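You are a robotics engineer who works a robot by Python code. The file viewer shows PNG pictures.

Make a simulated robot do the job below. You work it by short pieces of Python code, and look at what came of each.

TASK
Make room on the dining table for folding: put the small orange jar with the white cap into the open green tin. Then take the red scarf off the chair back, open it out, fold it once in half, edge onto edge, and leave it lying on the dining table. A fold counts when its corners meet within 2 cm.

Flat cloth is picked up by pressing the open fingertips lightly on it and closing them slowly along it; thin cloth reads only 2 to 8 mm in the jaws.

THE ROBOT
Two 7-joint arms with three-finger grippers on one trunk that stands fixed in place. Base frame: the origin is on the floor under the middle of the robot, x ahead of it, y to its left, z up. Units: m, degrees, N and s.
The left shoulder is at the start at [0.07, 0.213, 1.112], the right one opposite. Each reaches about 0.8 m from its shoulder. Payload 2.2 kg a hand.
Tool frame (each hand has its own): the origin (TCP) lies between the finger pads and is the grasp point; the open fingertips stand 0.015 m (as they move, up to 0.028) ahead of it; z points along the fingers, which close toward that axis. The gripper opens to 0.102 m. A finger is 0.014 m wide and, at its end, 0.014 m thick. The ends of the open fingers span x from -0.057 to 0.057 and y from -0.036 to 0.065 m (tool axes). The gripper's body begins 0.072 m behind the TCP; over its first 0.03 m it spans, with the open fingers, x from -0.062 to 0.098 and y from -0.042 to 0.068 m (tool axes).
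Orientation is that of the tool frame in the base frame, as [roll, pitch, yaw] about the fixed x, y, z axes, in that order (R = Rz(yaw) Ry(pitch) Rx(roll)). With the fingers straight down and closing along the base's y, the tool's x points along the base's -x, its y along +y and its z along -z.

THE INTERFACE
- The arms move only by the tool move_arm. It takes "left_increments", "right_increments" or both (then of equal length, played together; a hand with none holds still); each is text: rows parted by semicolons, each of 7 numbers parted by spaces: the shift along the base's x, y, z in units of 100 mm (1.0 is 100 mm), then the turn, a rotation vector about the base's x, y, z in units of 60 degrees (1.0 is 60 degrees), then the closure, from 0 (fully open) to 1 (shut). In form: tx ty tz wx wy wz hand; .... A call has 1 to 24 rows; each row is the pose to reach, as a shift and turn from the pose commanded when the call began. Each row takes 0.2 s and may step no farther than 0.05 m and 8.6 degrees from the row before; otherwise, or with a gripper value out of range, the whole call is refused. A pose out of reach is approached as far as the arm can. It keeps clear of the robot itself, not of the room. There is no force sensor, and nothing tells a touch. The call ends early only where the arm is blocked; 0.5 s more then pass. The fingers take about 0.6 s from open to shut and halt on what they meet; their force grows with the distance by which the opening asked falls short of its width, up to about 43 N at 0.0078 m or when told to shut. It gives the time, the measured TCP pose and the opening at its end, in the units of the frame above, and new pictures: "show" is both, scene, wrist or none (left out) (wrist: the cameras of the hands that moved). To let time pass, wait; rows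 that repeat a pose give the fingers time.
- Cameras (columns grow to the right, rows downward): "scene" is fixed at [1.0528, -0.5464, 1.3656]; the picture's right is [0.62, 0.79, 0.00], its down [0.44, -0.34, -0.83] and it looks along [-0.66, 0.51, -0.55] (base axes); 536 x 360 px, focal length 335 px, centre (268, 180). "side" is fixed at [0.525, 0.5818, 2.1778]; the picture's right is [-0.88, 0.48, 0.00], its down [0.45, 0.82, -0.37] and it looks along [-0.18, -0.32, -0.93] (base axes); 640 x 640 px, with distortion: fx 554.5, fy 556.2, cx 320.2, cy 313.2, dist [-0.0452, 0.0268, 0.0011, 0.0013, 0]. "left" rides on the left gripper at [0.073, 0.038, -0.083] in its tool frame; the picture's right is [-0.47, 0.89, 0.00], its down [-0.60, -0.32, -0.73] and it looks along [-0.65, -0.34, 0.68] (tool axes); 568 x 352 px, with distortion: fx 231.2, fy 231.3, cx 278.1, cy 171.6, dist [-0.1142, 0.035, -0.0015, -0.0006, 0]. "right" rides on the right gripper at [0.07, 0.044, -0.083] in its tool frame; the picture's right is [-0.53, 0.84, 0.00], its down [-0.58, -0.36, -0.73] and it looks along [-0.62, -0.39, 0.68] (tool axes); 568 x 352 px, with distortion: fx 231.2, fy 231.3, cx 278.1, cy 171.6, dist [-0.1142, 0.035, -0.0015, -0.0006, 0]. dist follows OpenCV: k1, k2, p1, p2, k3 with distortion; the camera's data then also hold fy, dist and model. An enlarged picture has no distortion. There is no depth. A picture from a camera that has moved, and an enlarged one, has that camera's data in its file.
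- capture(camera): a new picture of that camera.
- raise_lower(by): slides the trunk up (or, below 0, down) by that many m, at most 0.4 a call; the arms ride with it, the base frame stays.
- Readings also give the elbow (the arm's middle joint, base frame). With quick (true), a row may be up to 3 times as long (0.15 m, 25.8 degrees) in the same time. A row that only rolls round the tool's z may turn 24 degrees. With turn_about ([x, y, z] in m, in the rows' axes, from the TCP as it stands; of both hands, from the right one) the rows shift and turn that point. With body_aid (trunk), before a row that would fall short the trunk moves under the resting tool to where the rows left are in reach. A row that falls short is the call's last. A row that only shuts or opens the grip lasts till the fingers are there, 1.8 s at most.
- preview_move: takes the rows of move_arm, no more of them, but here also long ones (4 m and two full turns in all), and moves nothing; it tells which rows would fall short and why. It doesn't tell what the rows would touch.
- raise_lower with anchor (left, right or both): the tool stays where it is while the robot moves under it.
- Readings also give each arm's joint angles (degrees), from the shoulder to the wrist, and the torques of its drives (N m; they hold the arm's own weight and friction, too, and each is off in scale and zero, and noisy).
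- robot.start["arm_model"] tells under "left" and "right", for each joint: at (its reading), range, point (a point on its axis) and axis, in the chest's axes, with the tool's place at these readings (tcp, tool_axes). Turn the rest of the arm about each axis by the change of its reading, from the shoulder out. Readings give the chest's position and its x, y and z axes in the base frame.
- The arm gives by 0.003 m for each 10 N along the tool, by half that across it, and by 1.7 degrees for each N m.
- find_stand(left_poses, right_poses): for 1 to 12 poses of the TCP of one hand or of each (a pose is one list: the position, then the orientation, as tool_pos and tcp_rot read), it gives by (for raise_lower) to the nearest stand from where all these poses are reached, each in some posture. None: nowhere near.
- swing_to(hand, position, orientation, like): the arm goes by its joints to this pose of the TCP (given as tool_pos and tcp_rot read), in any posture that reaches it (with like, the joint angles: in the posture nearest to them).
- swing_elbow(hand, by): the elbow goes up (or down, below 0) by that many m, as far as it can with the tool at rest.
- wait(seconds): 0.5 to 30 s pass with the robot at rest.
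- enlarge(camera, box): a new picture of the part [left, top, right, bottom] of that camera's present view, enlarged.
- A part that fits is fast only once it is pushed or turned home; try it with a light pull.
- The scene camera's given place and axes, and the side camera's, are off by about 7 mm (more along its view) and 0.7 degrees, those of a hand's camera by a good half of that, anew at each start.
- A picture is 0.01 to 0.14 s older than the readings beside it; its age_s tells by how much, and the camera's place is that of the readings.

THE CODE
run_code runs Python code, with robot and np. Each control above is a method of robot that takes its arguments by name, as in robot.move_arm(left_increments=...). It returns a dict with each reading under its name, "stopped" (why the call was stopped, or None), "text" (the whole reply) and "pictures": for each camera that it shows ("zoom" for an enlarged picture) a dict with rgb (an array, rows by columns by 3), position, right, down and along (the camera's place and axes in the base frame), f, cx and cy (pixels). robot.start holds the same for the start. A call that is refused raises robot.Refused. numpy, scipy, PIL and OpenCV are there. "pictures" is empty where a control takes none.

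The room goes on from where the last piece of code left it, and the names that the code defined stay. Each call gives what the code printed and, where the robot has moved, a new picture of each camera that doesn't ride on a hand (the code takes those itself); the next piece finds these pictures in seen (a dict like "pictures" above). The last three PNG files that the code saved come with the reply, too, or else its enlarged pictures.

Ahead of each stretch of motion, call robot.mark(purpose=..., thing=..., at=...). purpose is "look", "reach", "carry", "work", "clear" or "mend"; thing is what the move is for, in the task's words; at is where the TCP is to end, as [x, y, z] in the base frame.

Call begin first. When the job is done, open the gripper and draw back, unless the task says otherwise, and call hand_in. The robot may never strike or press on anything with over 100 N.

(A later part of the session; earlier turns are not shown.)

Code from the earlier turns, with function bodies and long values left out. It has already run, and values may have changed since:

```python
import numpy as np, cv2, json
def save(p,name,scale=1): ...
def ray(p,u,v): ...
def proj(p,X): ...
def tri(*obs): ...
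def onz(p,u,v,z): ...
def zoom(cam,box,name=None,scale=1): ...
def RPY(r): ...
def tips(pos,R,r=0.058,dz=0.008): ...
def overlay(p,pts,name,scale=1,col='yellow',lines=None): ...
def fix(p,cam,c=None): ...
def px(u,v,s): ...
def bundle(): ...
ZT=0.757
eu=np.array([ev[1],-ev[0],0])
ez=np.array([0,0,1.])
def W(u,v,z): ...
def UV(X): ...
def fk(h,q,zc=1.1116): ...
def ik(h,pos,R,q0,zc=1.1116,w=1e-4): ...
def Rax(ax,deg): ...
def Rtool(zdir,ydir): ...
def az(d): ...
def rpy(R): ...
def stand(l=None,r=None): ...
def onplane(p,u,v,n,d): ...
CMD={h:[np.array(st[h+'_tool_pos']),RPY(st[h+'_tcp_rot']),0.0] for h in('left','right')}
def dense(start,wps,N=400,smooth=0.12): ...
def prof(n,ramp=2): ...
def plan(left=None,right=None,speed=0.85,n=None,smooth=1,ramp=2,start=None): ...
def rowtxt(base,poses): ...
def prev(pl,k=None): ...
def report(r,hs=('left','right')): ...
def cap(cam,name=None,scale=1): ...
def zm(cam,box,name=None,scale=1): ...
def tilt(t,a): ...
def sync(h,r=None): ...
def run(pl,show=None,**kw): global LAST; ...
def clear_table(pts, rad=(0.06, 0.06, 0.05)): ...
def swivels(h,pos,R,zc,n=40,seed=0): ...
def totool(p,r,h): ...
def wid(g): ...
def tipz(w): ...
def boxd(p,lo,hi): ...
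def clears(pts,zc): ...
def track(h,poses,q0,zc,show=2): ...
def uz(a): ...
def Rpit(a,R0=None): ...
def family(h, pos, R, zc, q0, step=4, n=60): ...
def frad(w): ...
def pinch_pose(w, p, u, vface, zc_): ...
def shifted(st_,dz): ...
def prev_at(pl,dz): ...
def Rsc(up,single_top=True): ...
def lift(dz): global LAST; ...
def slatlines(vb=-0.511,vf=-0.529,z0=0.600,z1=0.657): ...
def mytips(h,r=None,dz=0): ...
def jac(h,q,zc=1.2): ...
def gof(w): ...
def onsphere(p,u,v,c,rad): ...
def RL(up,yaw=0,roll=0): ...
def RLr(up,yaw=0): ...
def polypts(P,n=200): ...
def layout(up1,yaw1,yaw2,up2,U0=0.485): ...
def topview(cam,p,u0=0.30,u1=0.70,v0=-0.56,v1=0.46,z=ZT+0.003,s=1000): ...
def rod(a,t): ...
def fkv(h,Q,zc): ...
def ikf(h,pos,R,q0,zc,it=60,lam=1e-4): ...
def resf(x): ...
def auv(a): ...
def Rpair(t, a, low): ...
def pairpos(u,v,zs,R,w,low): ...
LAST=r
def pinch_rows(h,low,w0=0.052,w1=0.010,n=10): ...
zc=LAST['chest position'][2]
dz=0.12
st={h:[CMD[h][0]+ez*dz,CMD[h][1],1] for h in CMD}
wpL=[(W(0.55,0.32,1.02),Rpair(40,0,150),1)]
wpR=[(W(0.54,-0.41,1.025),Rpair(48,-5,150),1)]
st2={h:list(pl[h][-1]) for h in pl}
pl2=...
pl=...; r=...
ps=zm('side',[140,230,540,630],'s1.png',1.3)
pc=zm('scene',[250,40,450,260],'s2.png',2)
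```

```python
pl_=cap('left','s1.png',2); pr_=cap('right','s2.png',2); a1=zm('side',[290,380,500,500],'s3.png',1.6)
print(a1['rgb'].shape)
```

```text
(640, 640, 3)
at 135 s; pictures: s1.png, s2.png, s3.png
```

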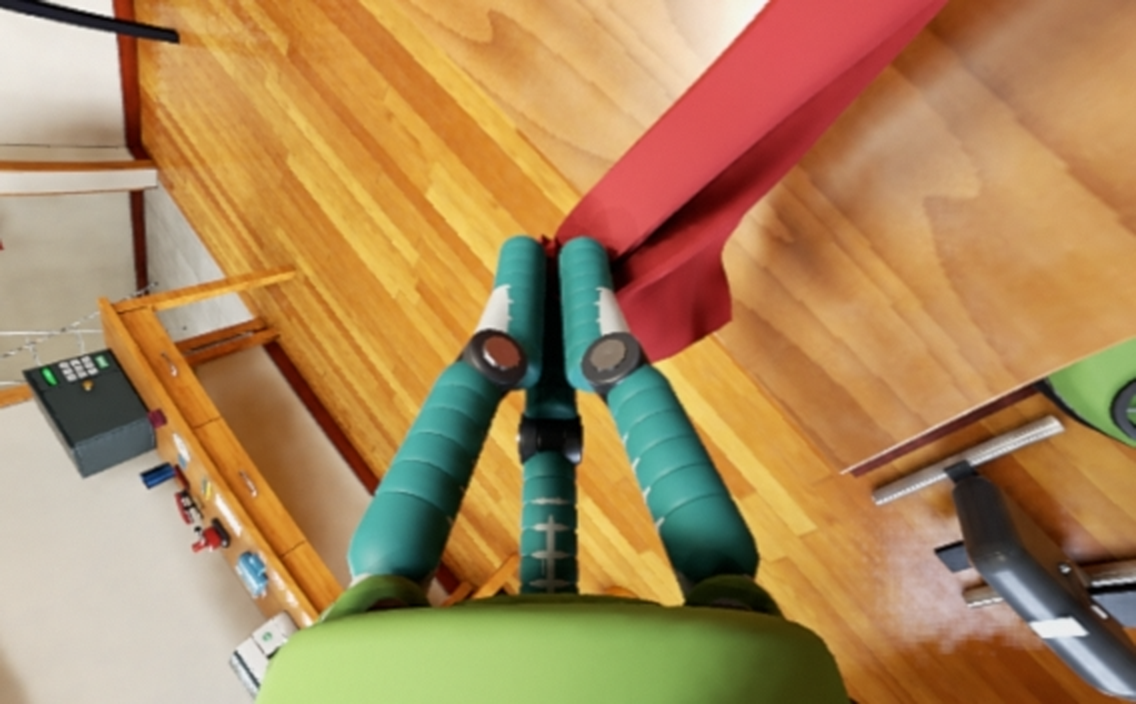

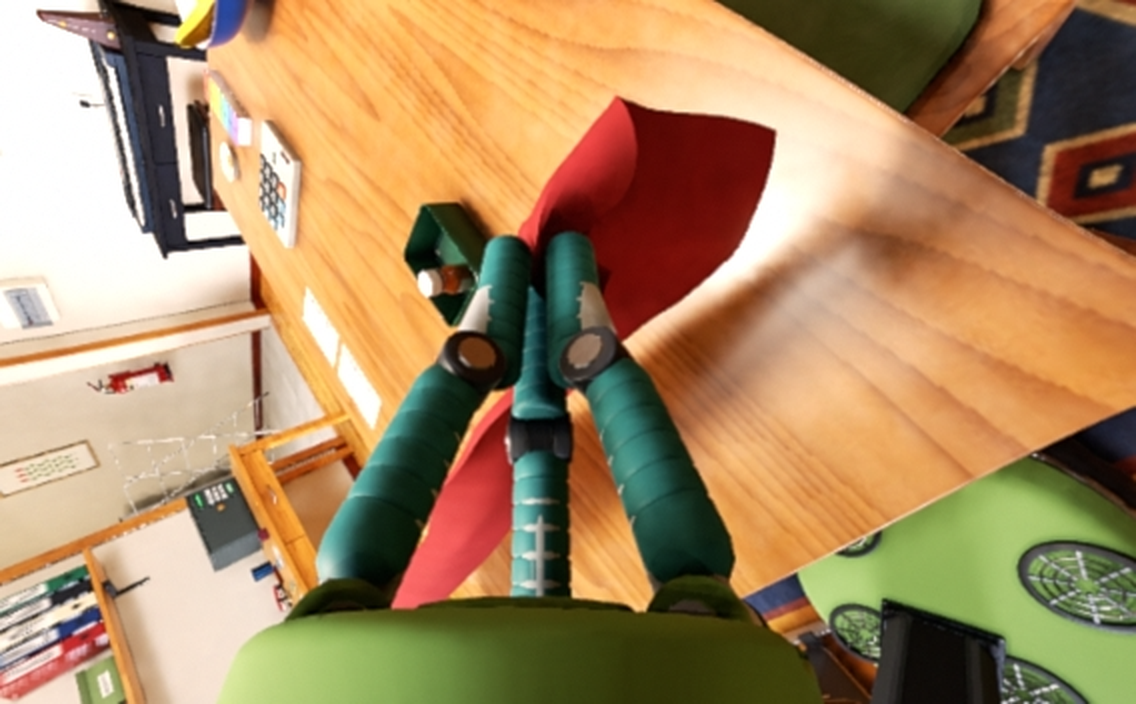

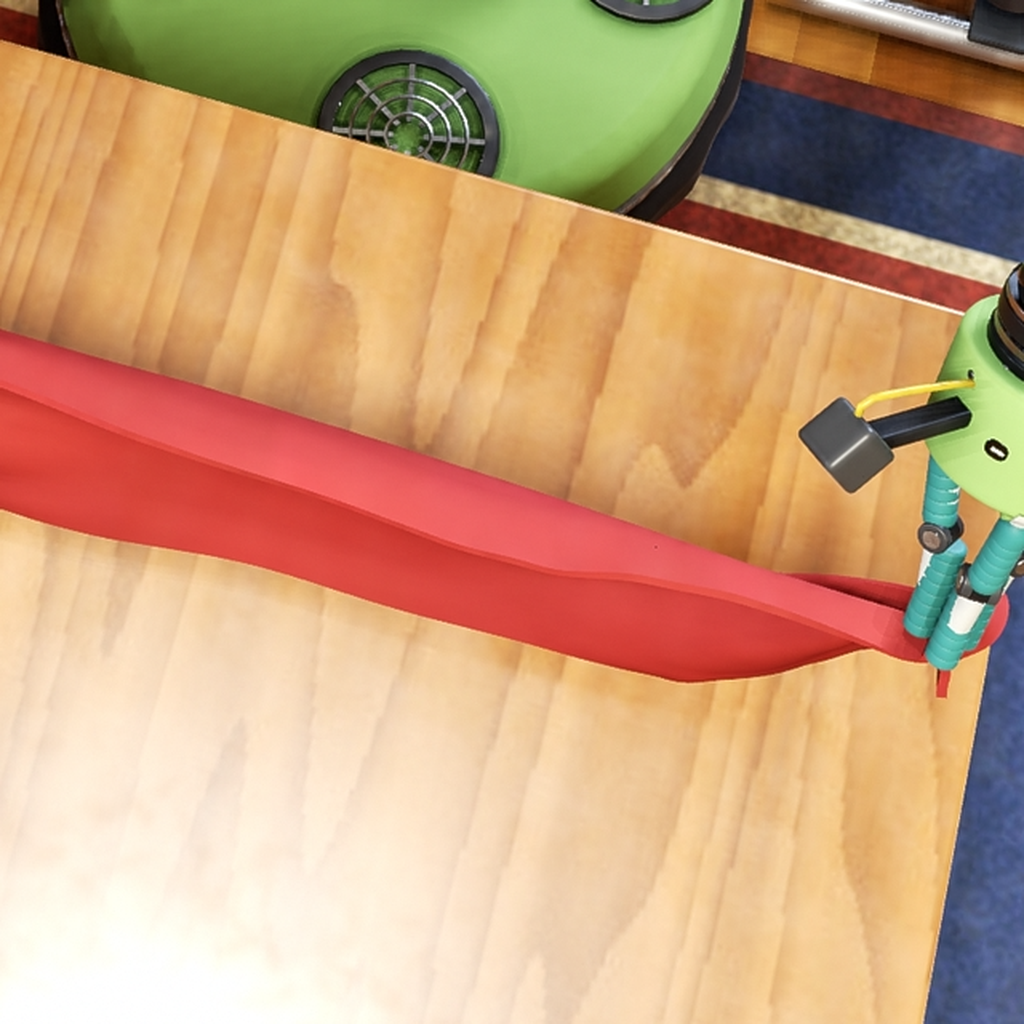

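```python
X,e=tri((pr_,*px(775,130,2)),(pc,*px(664,541,2))); print('E2f',UV(X),e)
X,e=tri((pl_,*px(732,320,2)),(a1,*px(943,697,1.6))); print('F',UV(X),e)
def onu(p,x,y,u):
    o,d=ray(p,x,y); return UV(o+d*(u-o@eu)/(d@eu))
print([UV(x).round(3) for x in mytips('left')],[UV(x).round(3) for x in mytips('right')])
A=mytips('left')[:2].mean(0); B=mytips('right')[:2].mean(0)
L=[[A+(B-A)*s-ez*4*sag*s*(1-s) for s in np.linspace(0,1,21)] for sag in (0,0.04,0.08,0.12)]
pc2=zm('scene',[320,40,420,130],None)
overlay(pc2,None,'s1.png',2,lines=L); overlay(ps,None,'s2.png',1.5,lines=L); overlay(pr_,None,'s3.png',2,lines=L)
```

```text
E2f [ 0.5722 -0.4633  0.8619] [0.0009, 0.0009]
F [0.5036 0.439  0.568 ] [0.0171, 0.0171]
[array([0.565, 0.311, 0.998]), array([0.565, 0.327, 0.998]), array([0.575, 0.319, 1.008])] [array([ 0.557, -0.418,  1.002]), array([ 0.558, -0.402,  1.002]), array([ 0.567, -0.411,  1.012])]
at 135 s; pictures: s1.png, s2.png, s3.png
```

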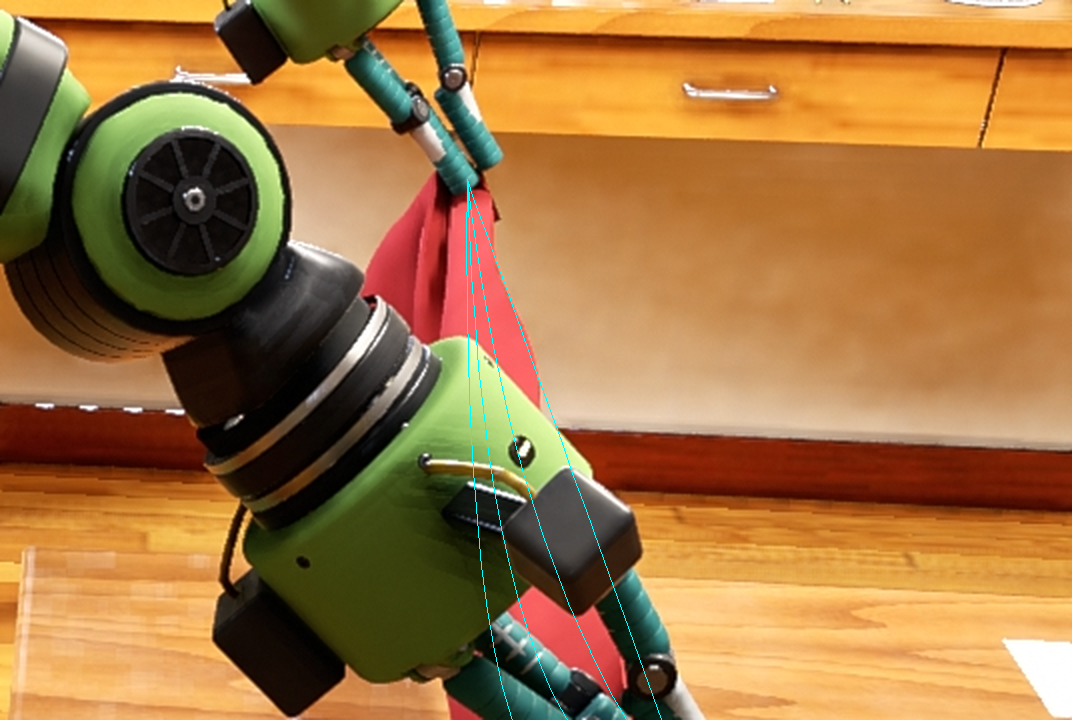

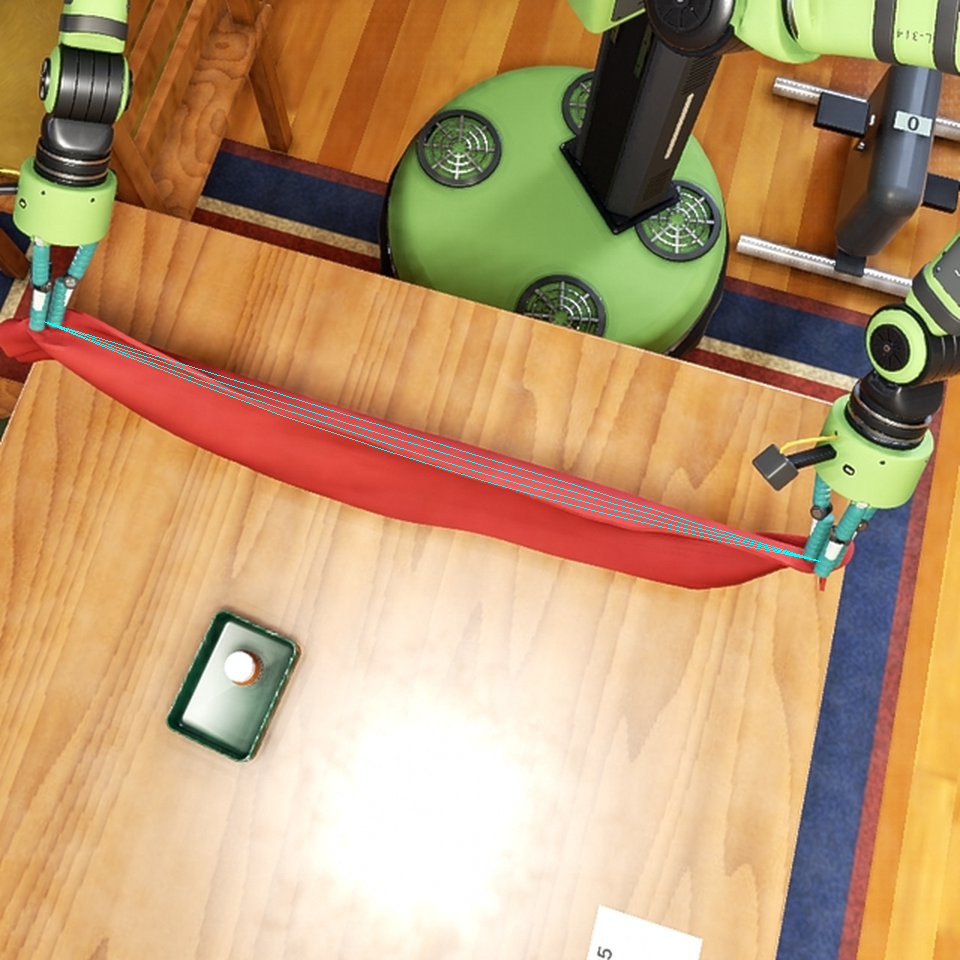

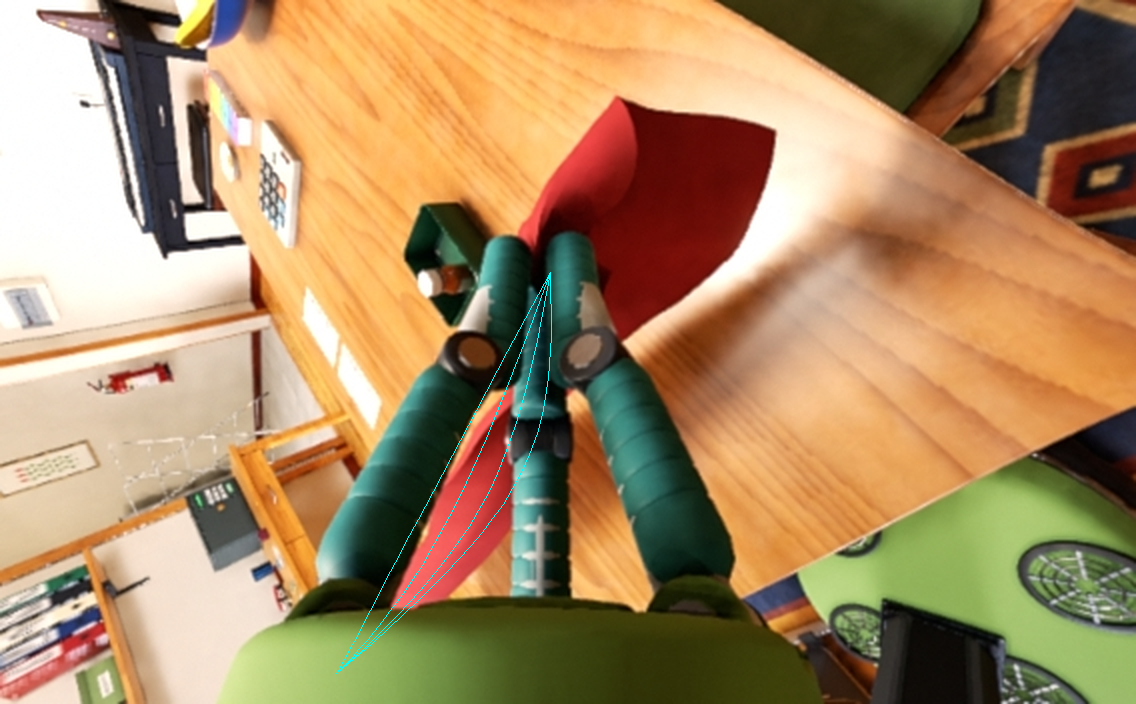

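```python
def hp(u,v,z,R,low=150,w=0.005): return (pairpos(u,v,z-0.007,R,w,low),R,1.0)   # pair-tip centres at (u,v,z)
print(UV(CMD['left'][0]-pairpos(0,0,-0.007,CMD['left'][1],0.005,150)),UV(CMD['right'][0]-pairpos(0,0,-0.007,CMD['right'][1],0.005,150)))
wL=[hp(0.555,0.33,0.96,Rpair(50,0,150)),hp(0.505,0.332,0.895,Rpair(56,0,150)),hp(0.445,0.332,0.835,Rpair(60,0,150)),hp(0.392,0.332,0.787,Rpair(60,0,150))]
wR=[hp(0.555,-0.413,0.96,Rpair(46,-5,150)),hp(0.505,-0.414,0.895,Rpair(36,-8,150)),hp(0.445,-0.414,0.835,Rpair(25,-10,150)),hp(0.392,-0.414,0.783,Rpair(18,-10,150))]
pl=plan(left=wL,right=wR,n=16); print(prev(pl))
zc=LAST['chest position'][2]
track('left',pl['left'],LAST['left_joint angles'],zc,show=3); track('right',pl['right'],LAST['right_joint angles'],zc,show=3)
for a,b in zip(pl['left'],pl['right']): print(UV(a[0]-pairpos(0,0,-0.007,a[1],0.005,150)).round(3),UV(b[0]-pairpos(0,0,-0.007,b[1],0.005,150)).round(3))
```

```text
[0.5588 0.32   1.0022] [ 0.5511 -0.411   1.0086]
every row is in reach
1 [0.55  0.321 1.015] [  38.  137. -102.  126.  -19.  -18.  -72.] e 0.0 elb [0.266 0.353 1.414] {'chair': 0.65, 'table': 0.368, 'chest': 0.156}
4 [0.541 0.331 0.97 ] [  60.  135. -123.  123.  -36.  -28.  -71.] e 0.0 elb [0.238 0.391 1.341] {'chair': 0.65, 'table': 0.299, 'chest': 0.159}
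7 [0.501 0.332 0.92 ] [  77.  138. -143.  120.  -54.  -34.  -69.] e 0.0 elb [0.202 0.404 1.282] {'chair': 0.65, 'table': 0.237, 'chest': 0.15}
10 [0.457 0.332 0.874] [  87.  147. -147.  117.  -57.  -24.  -75.] e 0.031 elb [0.151 0.401 1.249] {'chair': 0.65, 'table': 0.218, 'chest': 0.13}
13 [0.41  0.332 0.829] [  85.  147. -147.  115.  -51.  -17.  -80.] e 0.0782 elb [0.151 0.401 1.256] {'chair': 0.65, 'table': 0.221, 'chest': 0.13}
16 [0.378 0.332 0.801] [  85.  147. -147.  114.  -38.  -12.  -92.] e 0.107 elb [0.151 0.401 1.258] {'chair': 0.65, 'table': 0.221, 'chest': 0.13}
1 [ 0.542 -0.411  1.018] [  96.    1. -125.   60.  -92.   19.   64.] e 0.0 elb [ 0.127 -0.399  1.273] {'chair': 0.244, 'table': 0.355, 'chest': 0.067}
4 [ 0.542 -0.412  0.965] [  88.   -2. -123.   50.  -87.   21.   52.] e 0.0 elb [ 0.138 -0.385  1.23 ] {'chair': 0.208, 'table': 0.311, 'chest': 0.06}
7 [ 0.503 -0.413  0.919] [  87.   -1. -127.   55.  -89.   24.   59.] e 0.0 elb [ 0.131 -0.393  1.226] {'chair': 0.179, 'table': 0.283, 'chest': 0.064}
10 [ 0.462 -0.413  0.875] [  85.    1. -129.   57.  -87.   28.   59.] e 0.0 elb [ 0.125 -0.398  1.214] {'chair': 0.151, 'table': 0.255, 'chest': 0.066}
13 [ 0.419 -0.414  0.832] [  82.    2. -131.   58.  -86.   31.   58.] e 0.0 elb [ 0.116 -0.403  1.197] {'chair': 0.119, 'table': 0.223, 'chest': 0.068}
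16 [ 0.391 -0.414  0.803] [  79.    3. -132.   58.  -85.   32.   56.] e 0.0 elb [ 0.11  -0.405  1.184] {'chair': 0.096, 'table': 0.2, 'chest': 0.069}
[0.559 0.321 0.997] [ 0.552 -0.412  1.002]
[0.559 0.324 0.987] [ 0.554 -0.413  0.989]
[0.557 0.327 0.971] [ 0.555 -0.413  0.968]
[0.553 0.331 0.954] [ 0.552 -0.413  0.948]
[0.542 0.333 0.936] [ 0.54  -0.413  0.931]
[0.529 0.333 0.92 ] [ 0.526 -0.414  0.916]
[0.514 0.332 0.905] [ 0.511 -0.414  0.901]
[0.5   0.332 0.89 ] [ 0.496 -0.414  0.886]
[0.486 0.332 0.874] [ 0.482 -0.414  0.87 ]
[0.471 0.332 0.859] [ 0.467 -0.414  0.856]
[0.455 0.332 0.845] [ 0.451 -0.414  0.841]
[0.44  0.332 0.83 ] [ 0.436 -0.414  0.827]
[0.424 0.332 0.816] [ 0.422 -0.414  0.812]
[0.408 0.332 0.801] [ 0.407 -0.414  0.798]
[0.397 0.332 0.792] [ 0.397 -0.414  0.788]
[0.392 0.332 0.787] [ 0.392 -0.414  0.783]
at 135 s; pictures: scene, side
```

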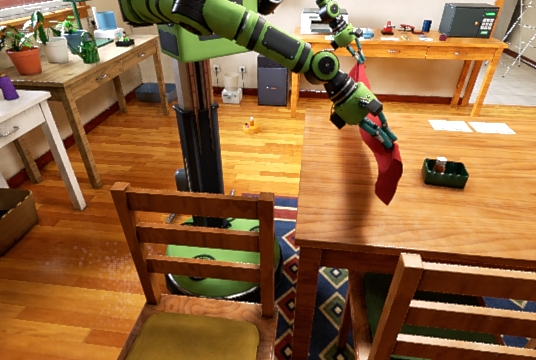

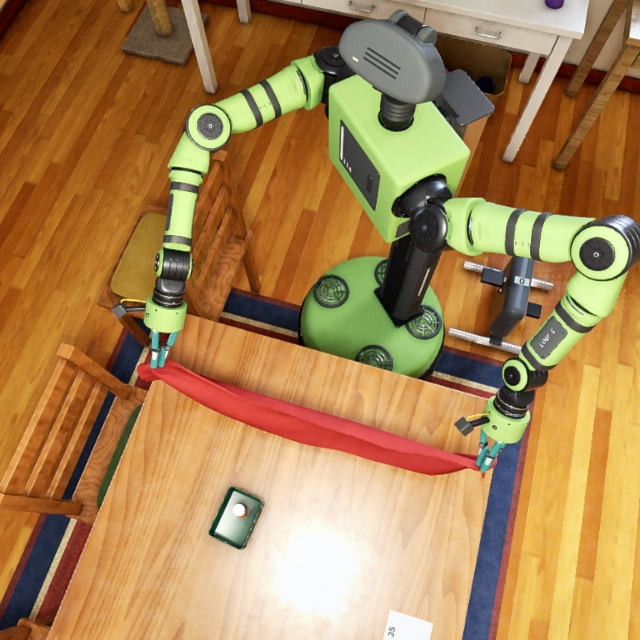

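```python
robot.mark(purpose='work',thing='red scarf (open it out)',at=list(map(float,pl['left'][-1][0])))
rest={h:pl[h][9:] for h in pl}
r=run({h:pl[h][:9] for h in pl})
ps=zm('side',[140,230,540,630],'s1.png',1.4); pc=zm('scene',[270,70,430,250],'s2.png',2)
```

```text
left uvz [0.4706 0.3316 0.8906] err mm [-0.5 -1.4  2. ] deg 0.4 w 0.0048 q [-0.8, 95.6, -109.0, 116.8, -50.2, -85.7, -32.6] elbow [0.4069 0.3223 1.2602] tq [-1.58, 12.59, -2.0, -0.69, 0.36, -1.14, 0.1]
right uvz [ 0.4773 -0.4122  0.8873] err mm [ 0.5  1.8 -2. ] deg 0.4 w 0.0045 q [84.8, -0.1, -127.2, 54.8, -87.5, 27.3, 57.9] elbow [ 0.1255 -0.3981  1.2106] tq [16.17, -1.36, 4.44, -3.98, -0.69, -0.82, -0.31]
t 138.4 chest [0.0005, 0.0006, 1.2583] stopped None
at 138 s; pictures: scene, side, s1.png, s2.png
```

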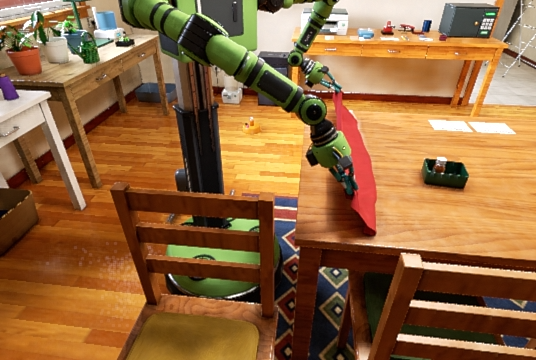

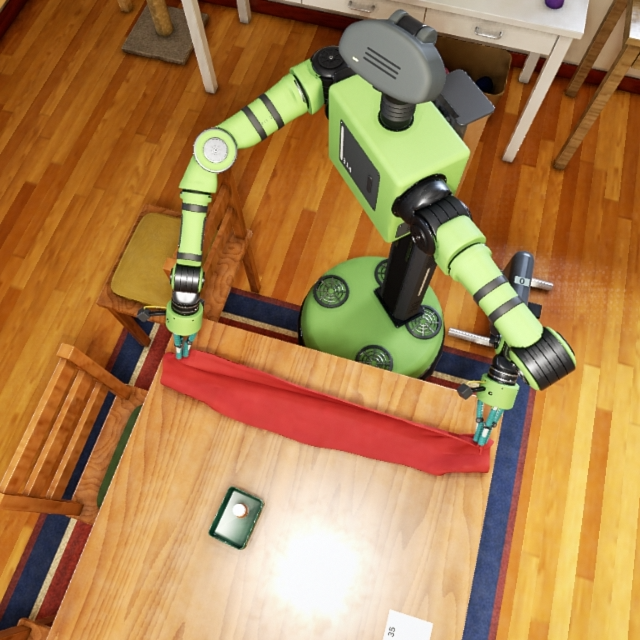

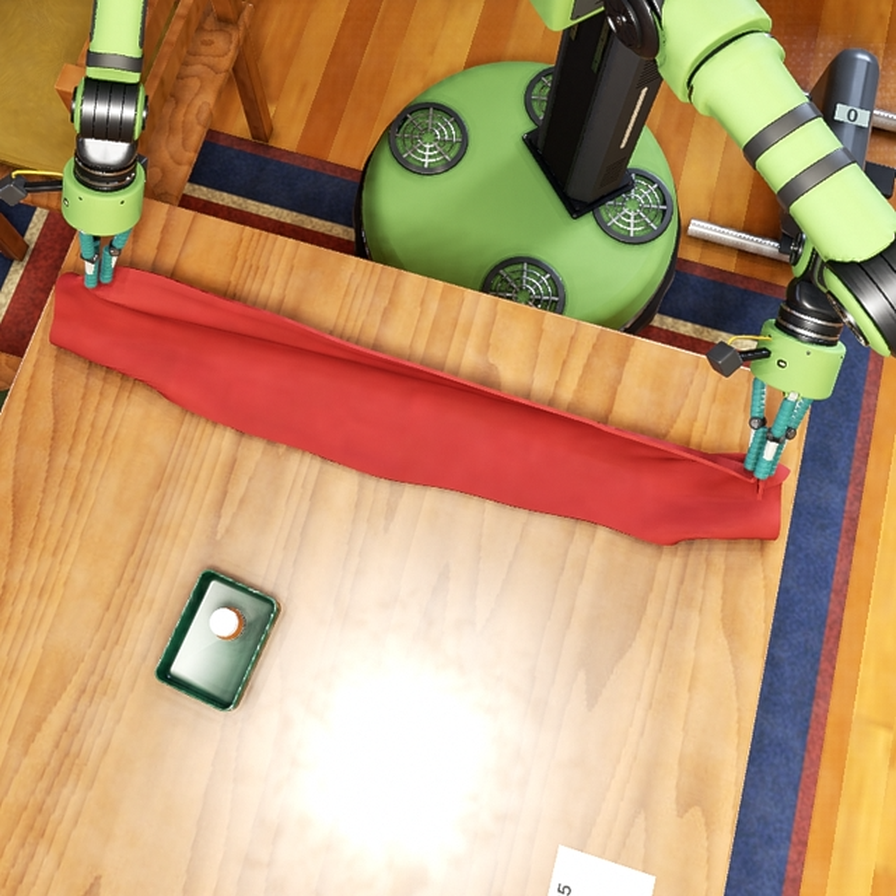

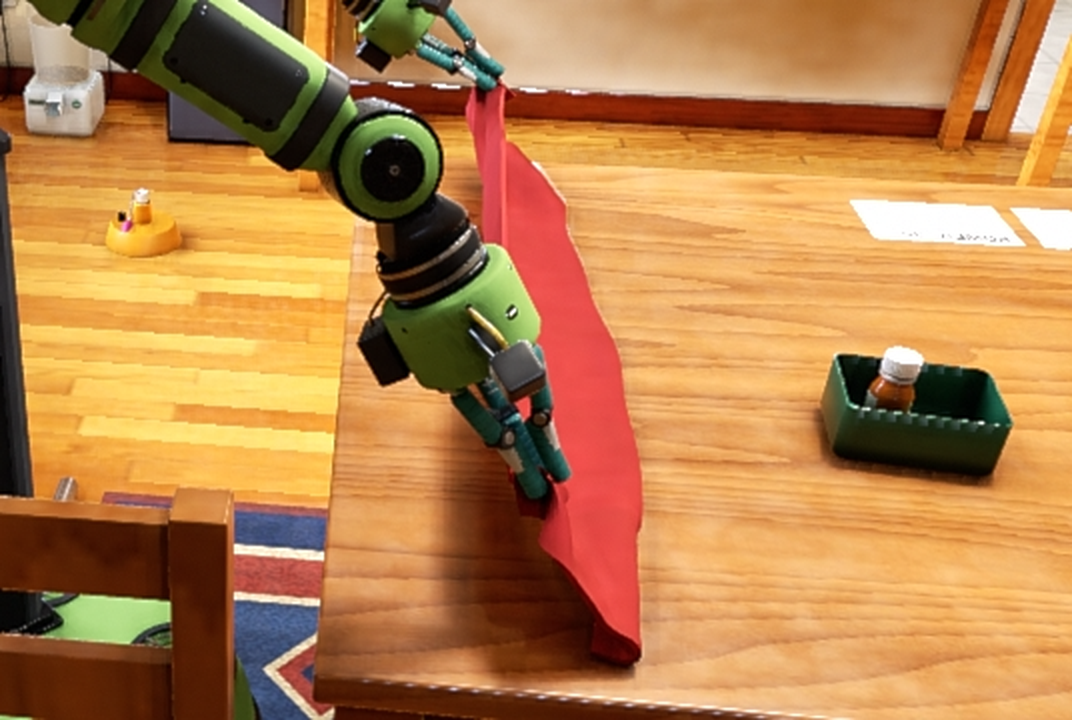

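```python
a2=zm('scene',[335,195,395,245],'s1.png',2); pr_=cap('right','s2.png',2); pl_=cap('left','s3.png',2)
tv=topview('side',ps)
for pt in ((52,342),(150,385),(200,415),(370,475),(600,525),(670,545),(778,540)): print(UV(onz(ps,*px(*pt,1.4),ZT+.008)))
```

```text
[ 0.5563 -0.4689  0.765 ]
[ 0.5713 -0.3395  0.765 ]
[ 0.5875 -0.2716  0.765 ]
[ 0.5964 -0.0636  0.765 ]
[0.5754 0.1981 0.765 ]
[0.5741 0.2771 0.765 ]
[0.5347 0.3904 0.765 ]
at 138 s; pictures: s1.png, s2.png, s3.png
```

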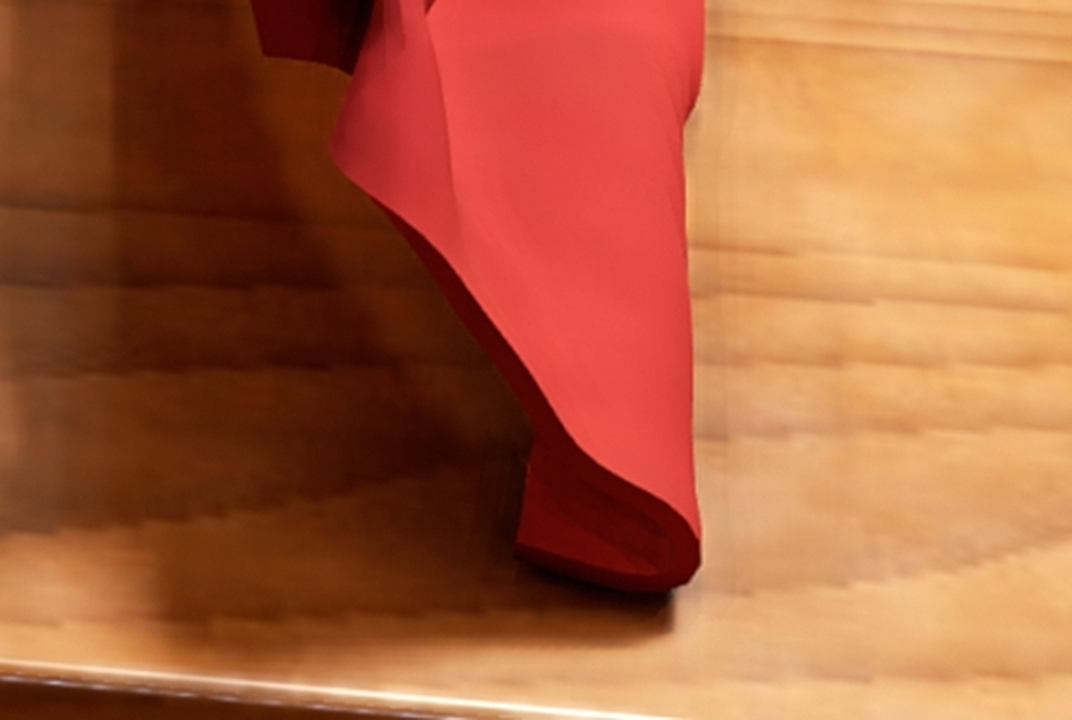

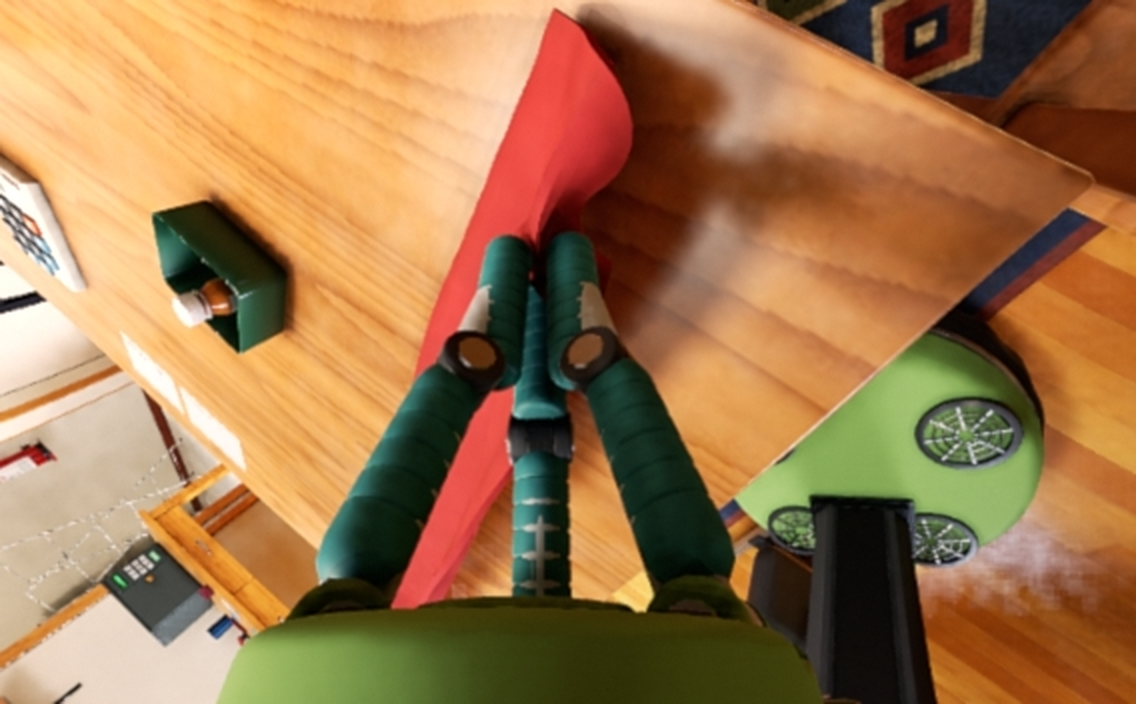

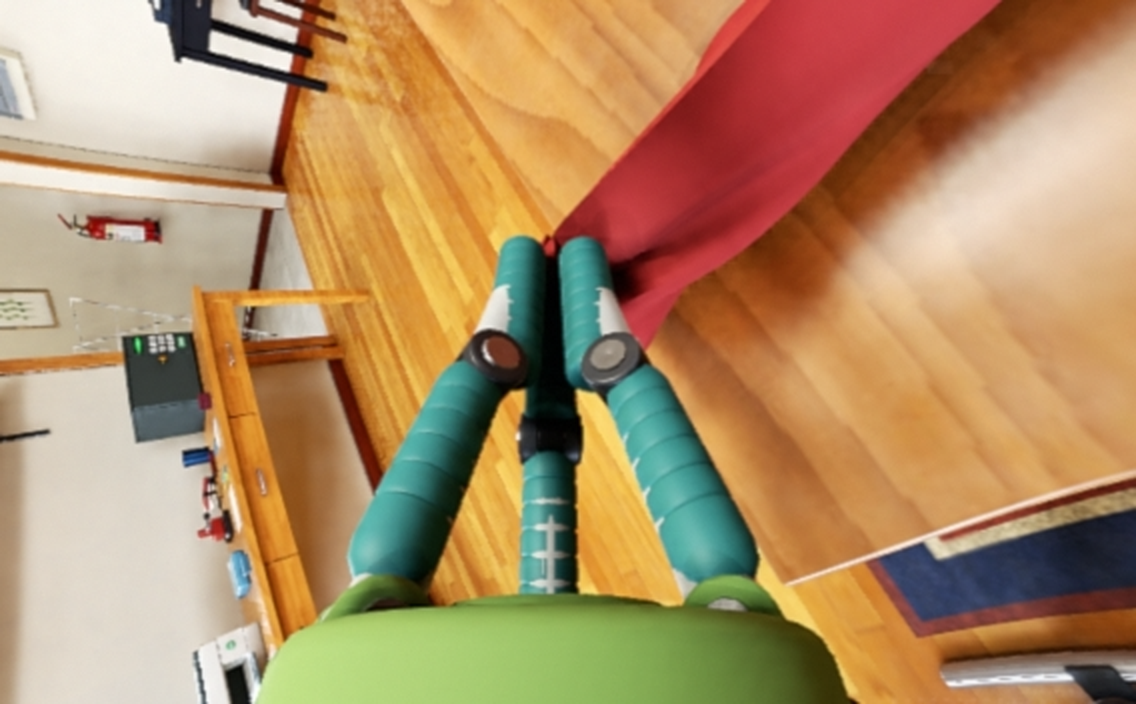

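```python
wL=[hp(0.41,0.332,0.88,Rpair(56,0,150)),hp(0.377,0.332,0.84,Rpair(56,0,150)),hp(0.365,0.332,0.789,Rpair(56,0,150))]
wR=[hp(0.42,-0.414,0.876,Rpair(22,-20,150)),hp(0.385,-0.414,0.836,Rpair(14,-30,150)),hp(0.372,-0.414,0.785,Rpair(12,-32,150))]
pl=plan(left=wL,right=wR,n=10); t=prev(pl); print(t)
def handpts(p,R):
    P=[]
    for z in (-0.072,-0.09,-0.11,-0.13):
        P+=[[0.045*np.cos(a),0.045*np.sin(a),z] for a in np.radians(np.arange(0,360,20))]
        P+=[[x,0.07,z] for x in (-0.017,0.017)]
    P+=[[0.07+dx,0.044+dy,-0.09+dz] for dx in (-.02,.028) for dy in (-.02,.024) for dz in (-.02,.018)]
    return np.array(P)@R.T+p
def hclear(p,R):
    P=[UV(x) for x in handpts(p,R)]
    return round(min(boxd(x,(-.096,-.54,0),(.30,-.5,.9)) for x in P),3), round(min(boxd(x,(.353,-.497,.65),(2,.397,.76)) for x in P),3)
print([hclear(p,R) for p,R,g in pl['right']]); print([hclear(p,R) for p,R,g in pl['left']])
if 'every row' in t and min(hclear(p,R)[0] for p,R,g in pl['right'])>0.025:
    robot.mark(purpose='work',thing='red scarf (open it out)',at=list(map(float,pl['left'][-1][0])))
    r=run(pl)
    ps=zm('side',[140,230,540,630],'s1.png',1.4); pc=zm('scene',[270,70,430,250],'s2.png',2)
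```

```text
every row is in reach
[(np.float64(0.098), np.float64(0.168)), (np.float64(0.092), np.float64(0.173)), (np.float64(0.085), np.float64(0.179)), (np.float64(0.083), np.float64(0.184)), (np.float64(0.076), np.float64(0.184)), (np.float64(0.063), np.float64(0.172)), (np.float64(0.049), np.float64(0.156)), (np.float64(0.033), np.float64(0.133)), (np.float64(0.03), np.float64(0.116)), (np.float64(0.029), np.float64(0.108))]
[(np.float64(0.737), np.float64(0.127)), (np.float64(0.735), np.float64(0.13)), (np.float64(0.733), np.float64(0.133)), (np.float64(0.732), np.float64(0.138)), (np.float64(0.729), np.float64(0.139)), (np.float64(0.727), np.float64(0.129)), (np.float64(0.725), np.float64(0.118)), (np.float64(0.725), np.float64(0.108)), (np.float64(0.724), np.float64(0.101)), (np.float64(0.724), np.float64(0.098))]
left uvz [0.3526 0.3292 0.8049] err mm [ 2.6 -1.3  1.2] deg 0.1 w 0.0048 q [-9.7, 68.8, -113.2, 103.5, -46.2, -103.6, -31.8] elbow [0.3698 0.3194 1.1273] tq [-3.0, 10.54, -3.35, 1.06, 0.0, -1.0, 0.16]
right uvz [ 0.374  -0.4134  0.802 ] err mm [ 0.4  1.7 -2.8] deg 0.1 w 0.0045 q [76.8, 3.4, -124.6, 57.0, -92.9, 44.9, 79.4] elbow [ 0.1076 -0.4015  1.1714] tq [15.23, -1.25, 4.11, -1.82, -0.7, -0.62, -0.25]
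t 141.2 chest [0.0005, 0.0005, 1.2586] stopped None
at 141 s; pictures: scene, side, s1.png, s2.png
```

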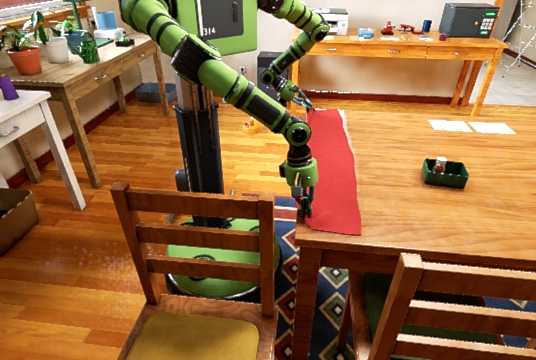

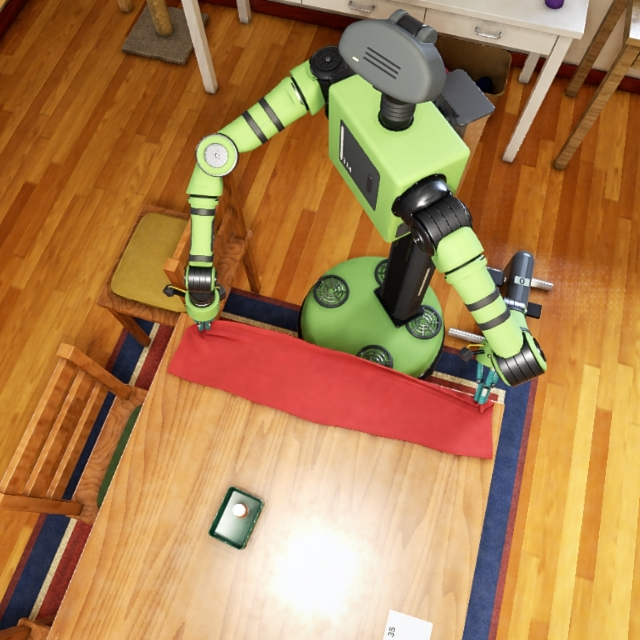

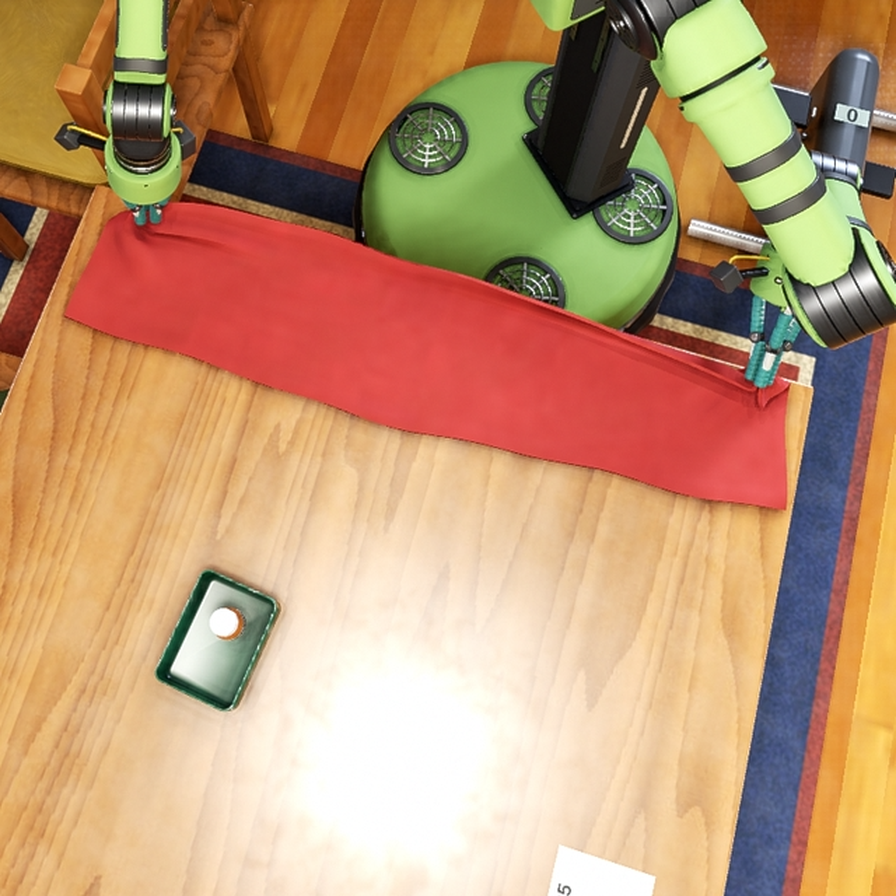

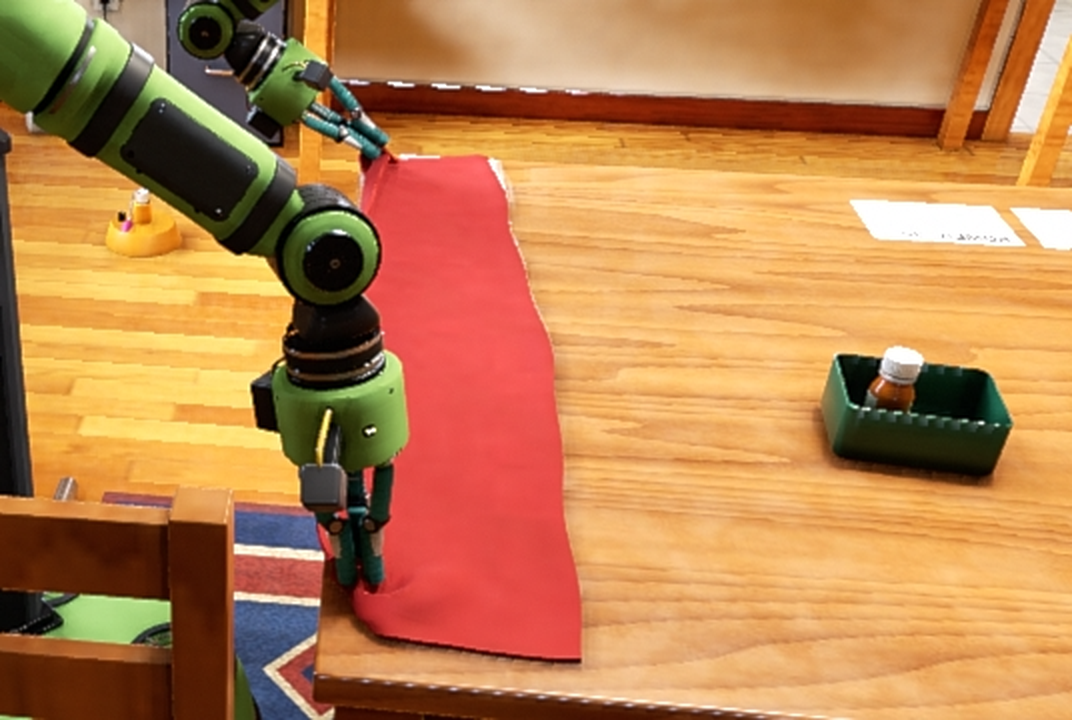

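```python
for nm,pt in (('E2f',(65,316)),('F',(786,510)),('mid far',(420,431)),('mid near',(450,273))): print(nm,UV(onz(ps,*px(*pt,1.4),ZT+.005)))
print('E2f scene',UV(onz(pc,*px(581,658,2),ZT+.005)))
a2=zm('scene',[288,195,368,245],'s1.png',2); pr_=cap('right','s2.png',2); a1=zm('side',[150,290,257,397],'s3.png',1.5)
```

```text
E2f [ 0.522  -0.4674  0.762 ]
F [0.4995 0.3939 0.762 ]
mid far [ 0.5321 -0.0236  0.762 ]
mid near [ 0.3397 -0.0426  0.762 ]
E2f scene [ 0.522  -0.4651  0.762 ]
at 141 s; pictures: s1.png, s2.png, s3.png
```

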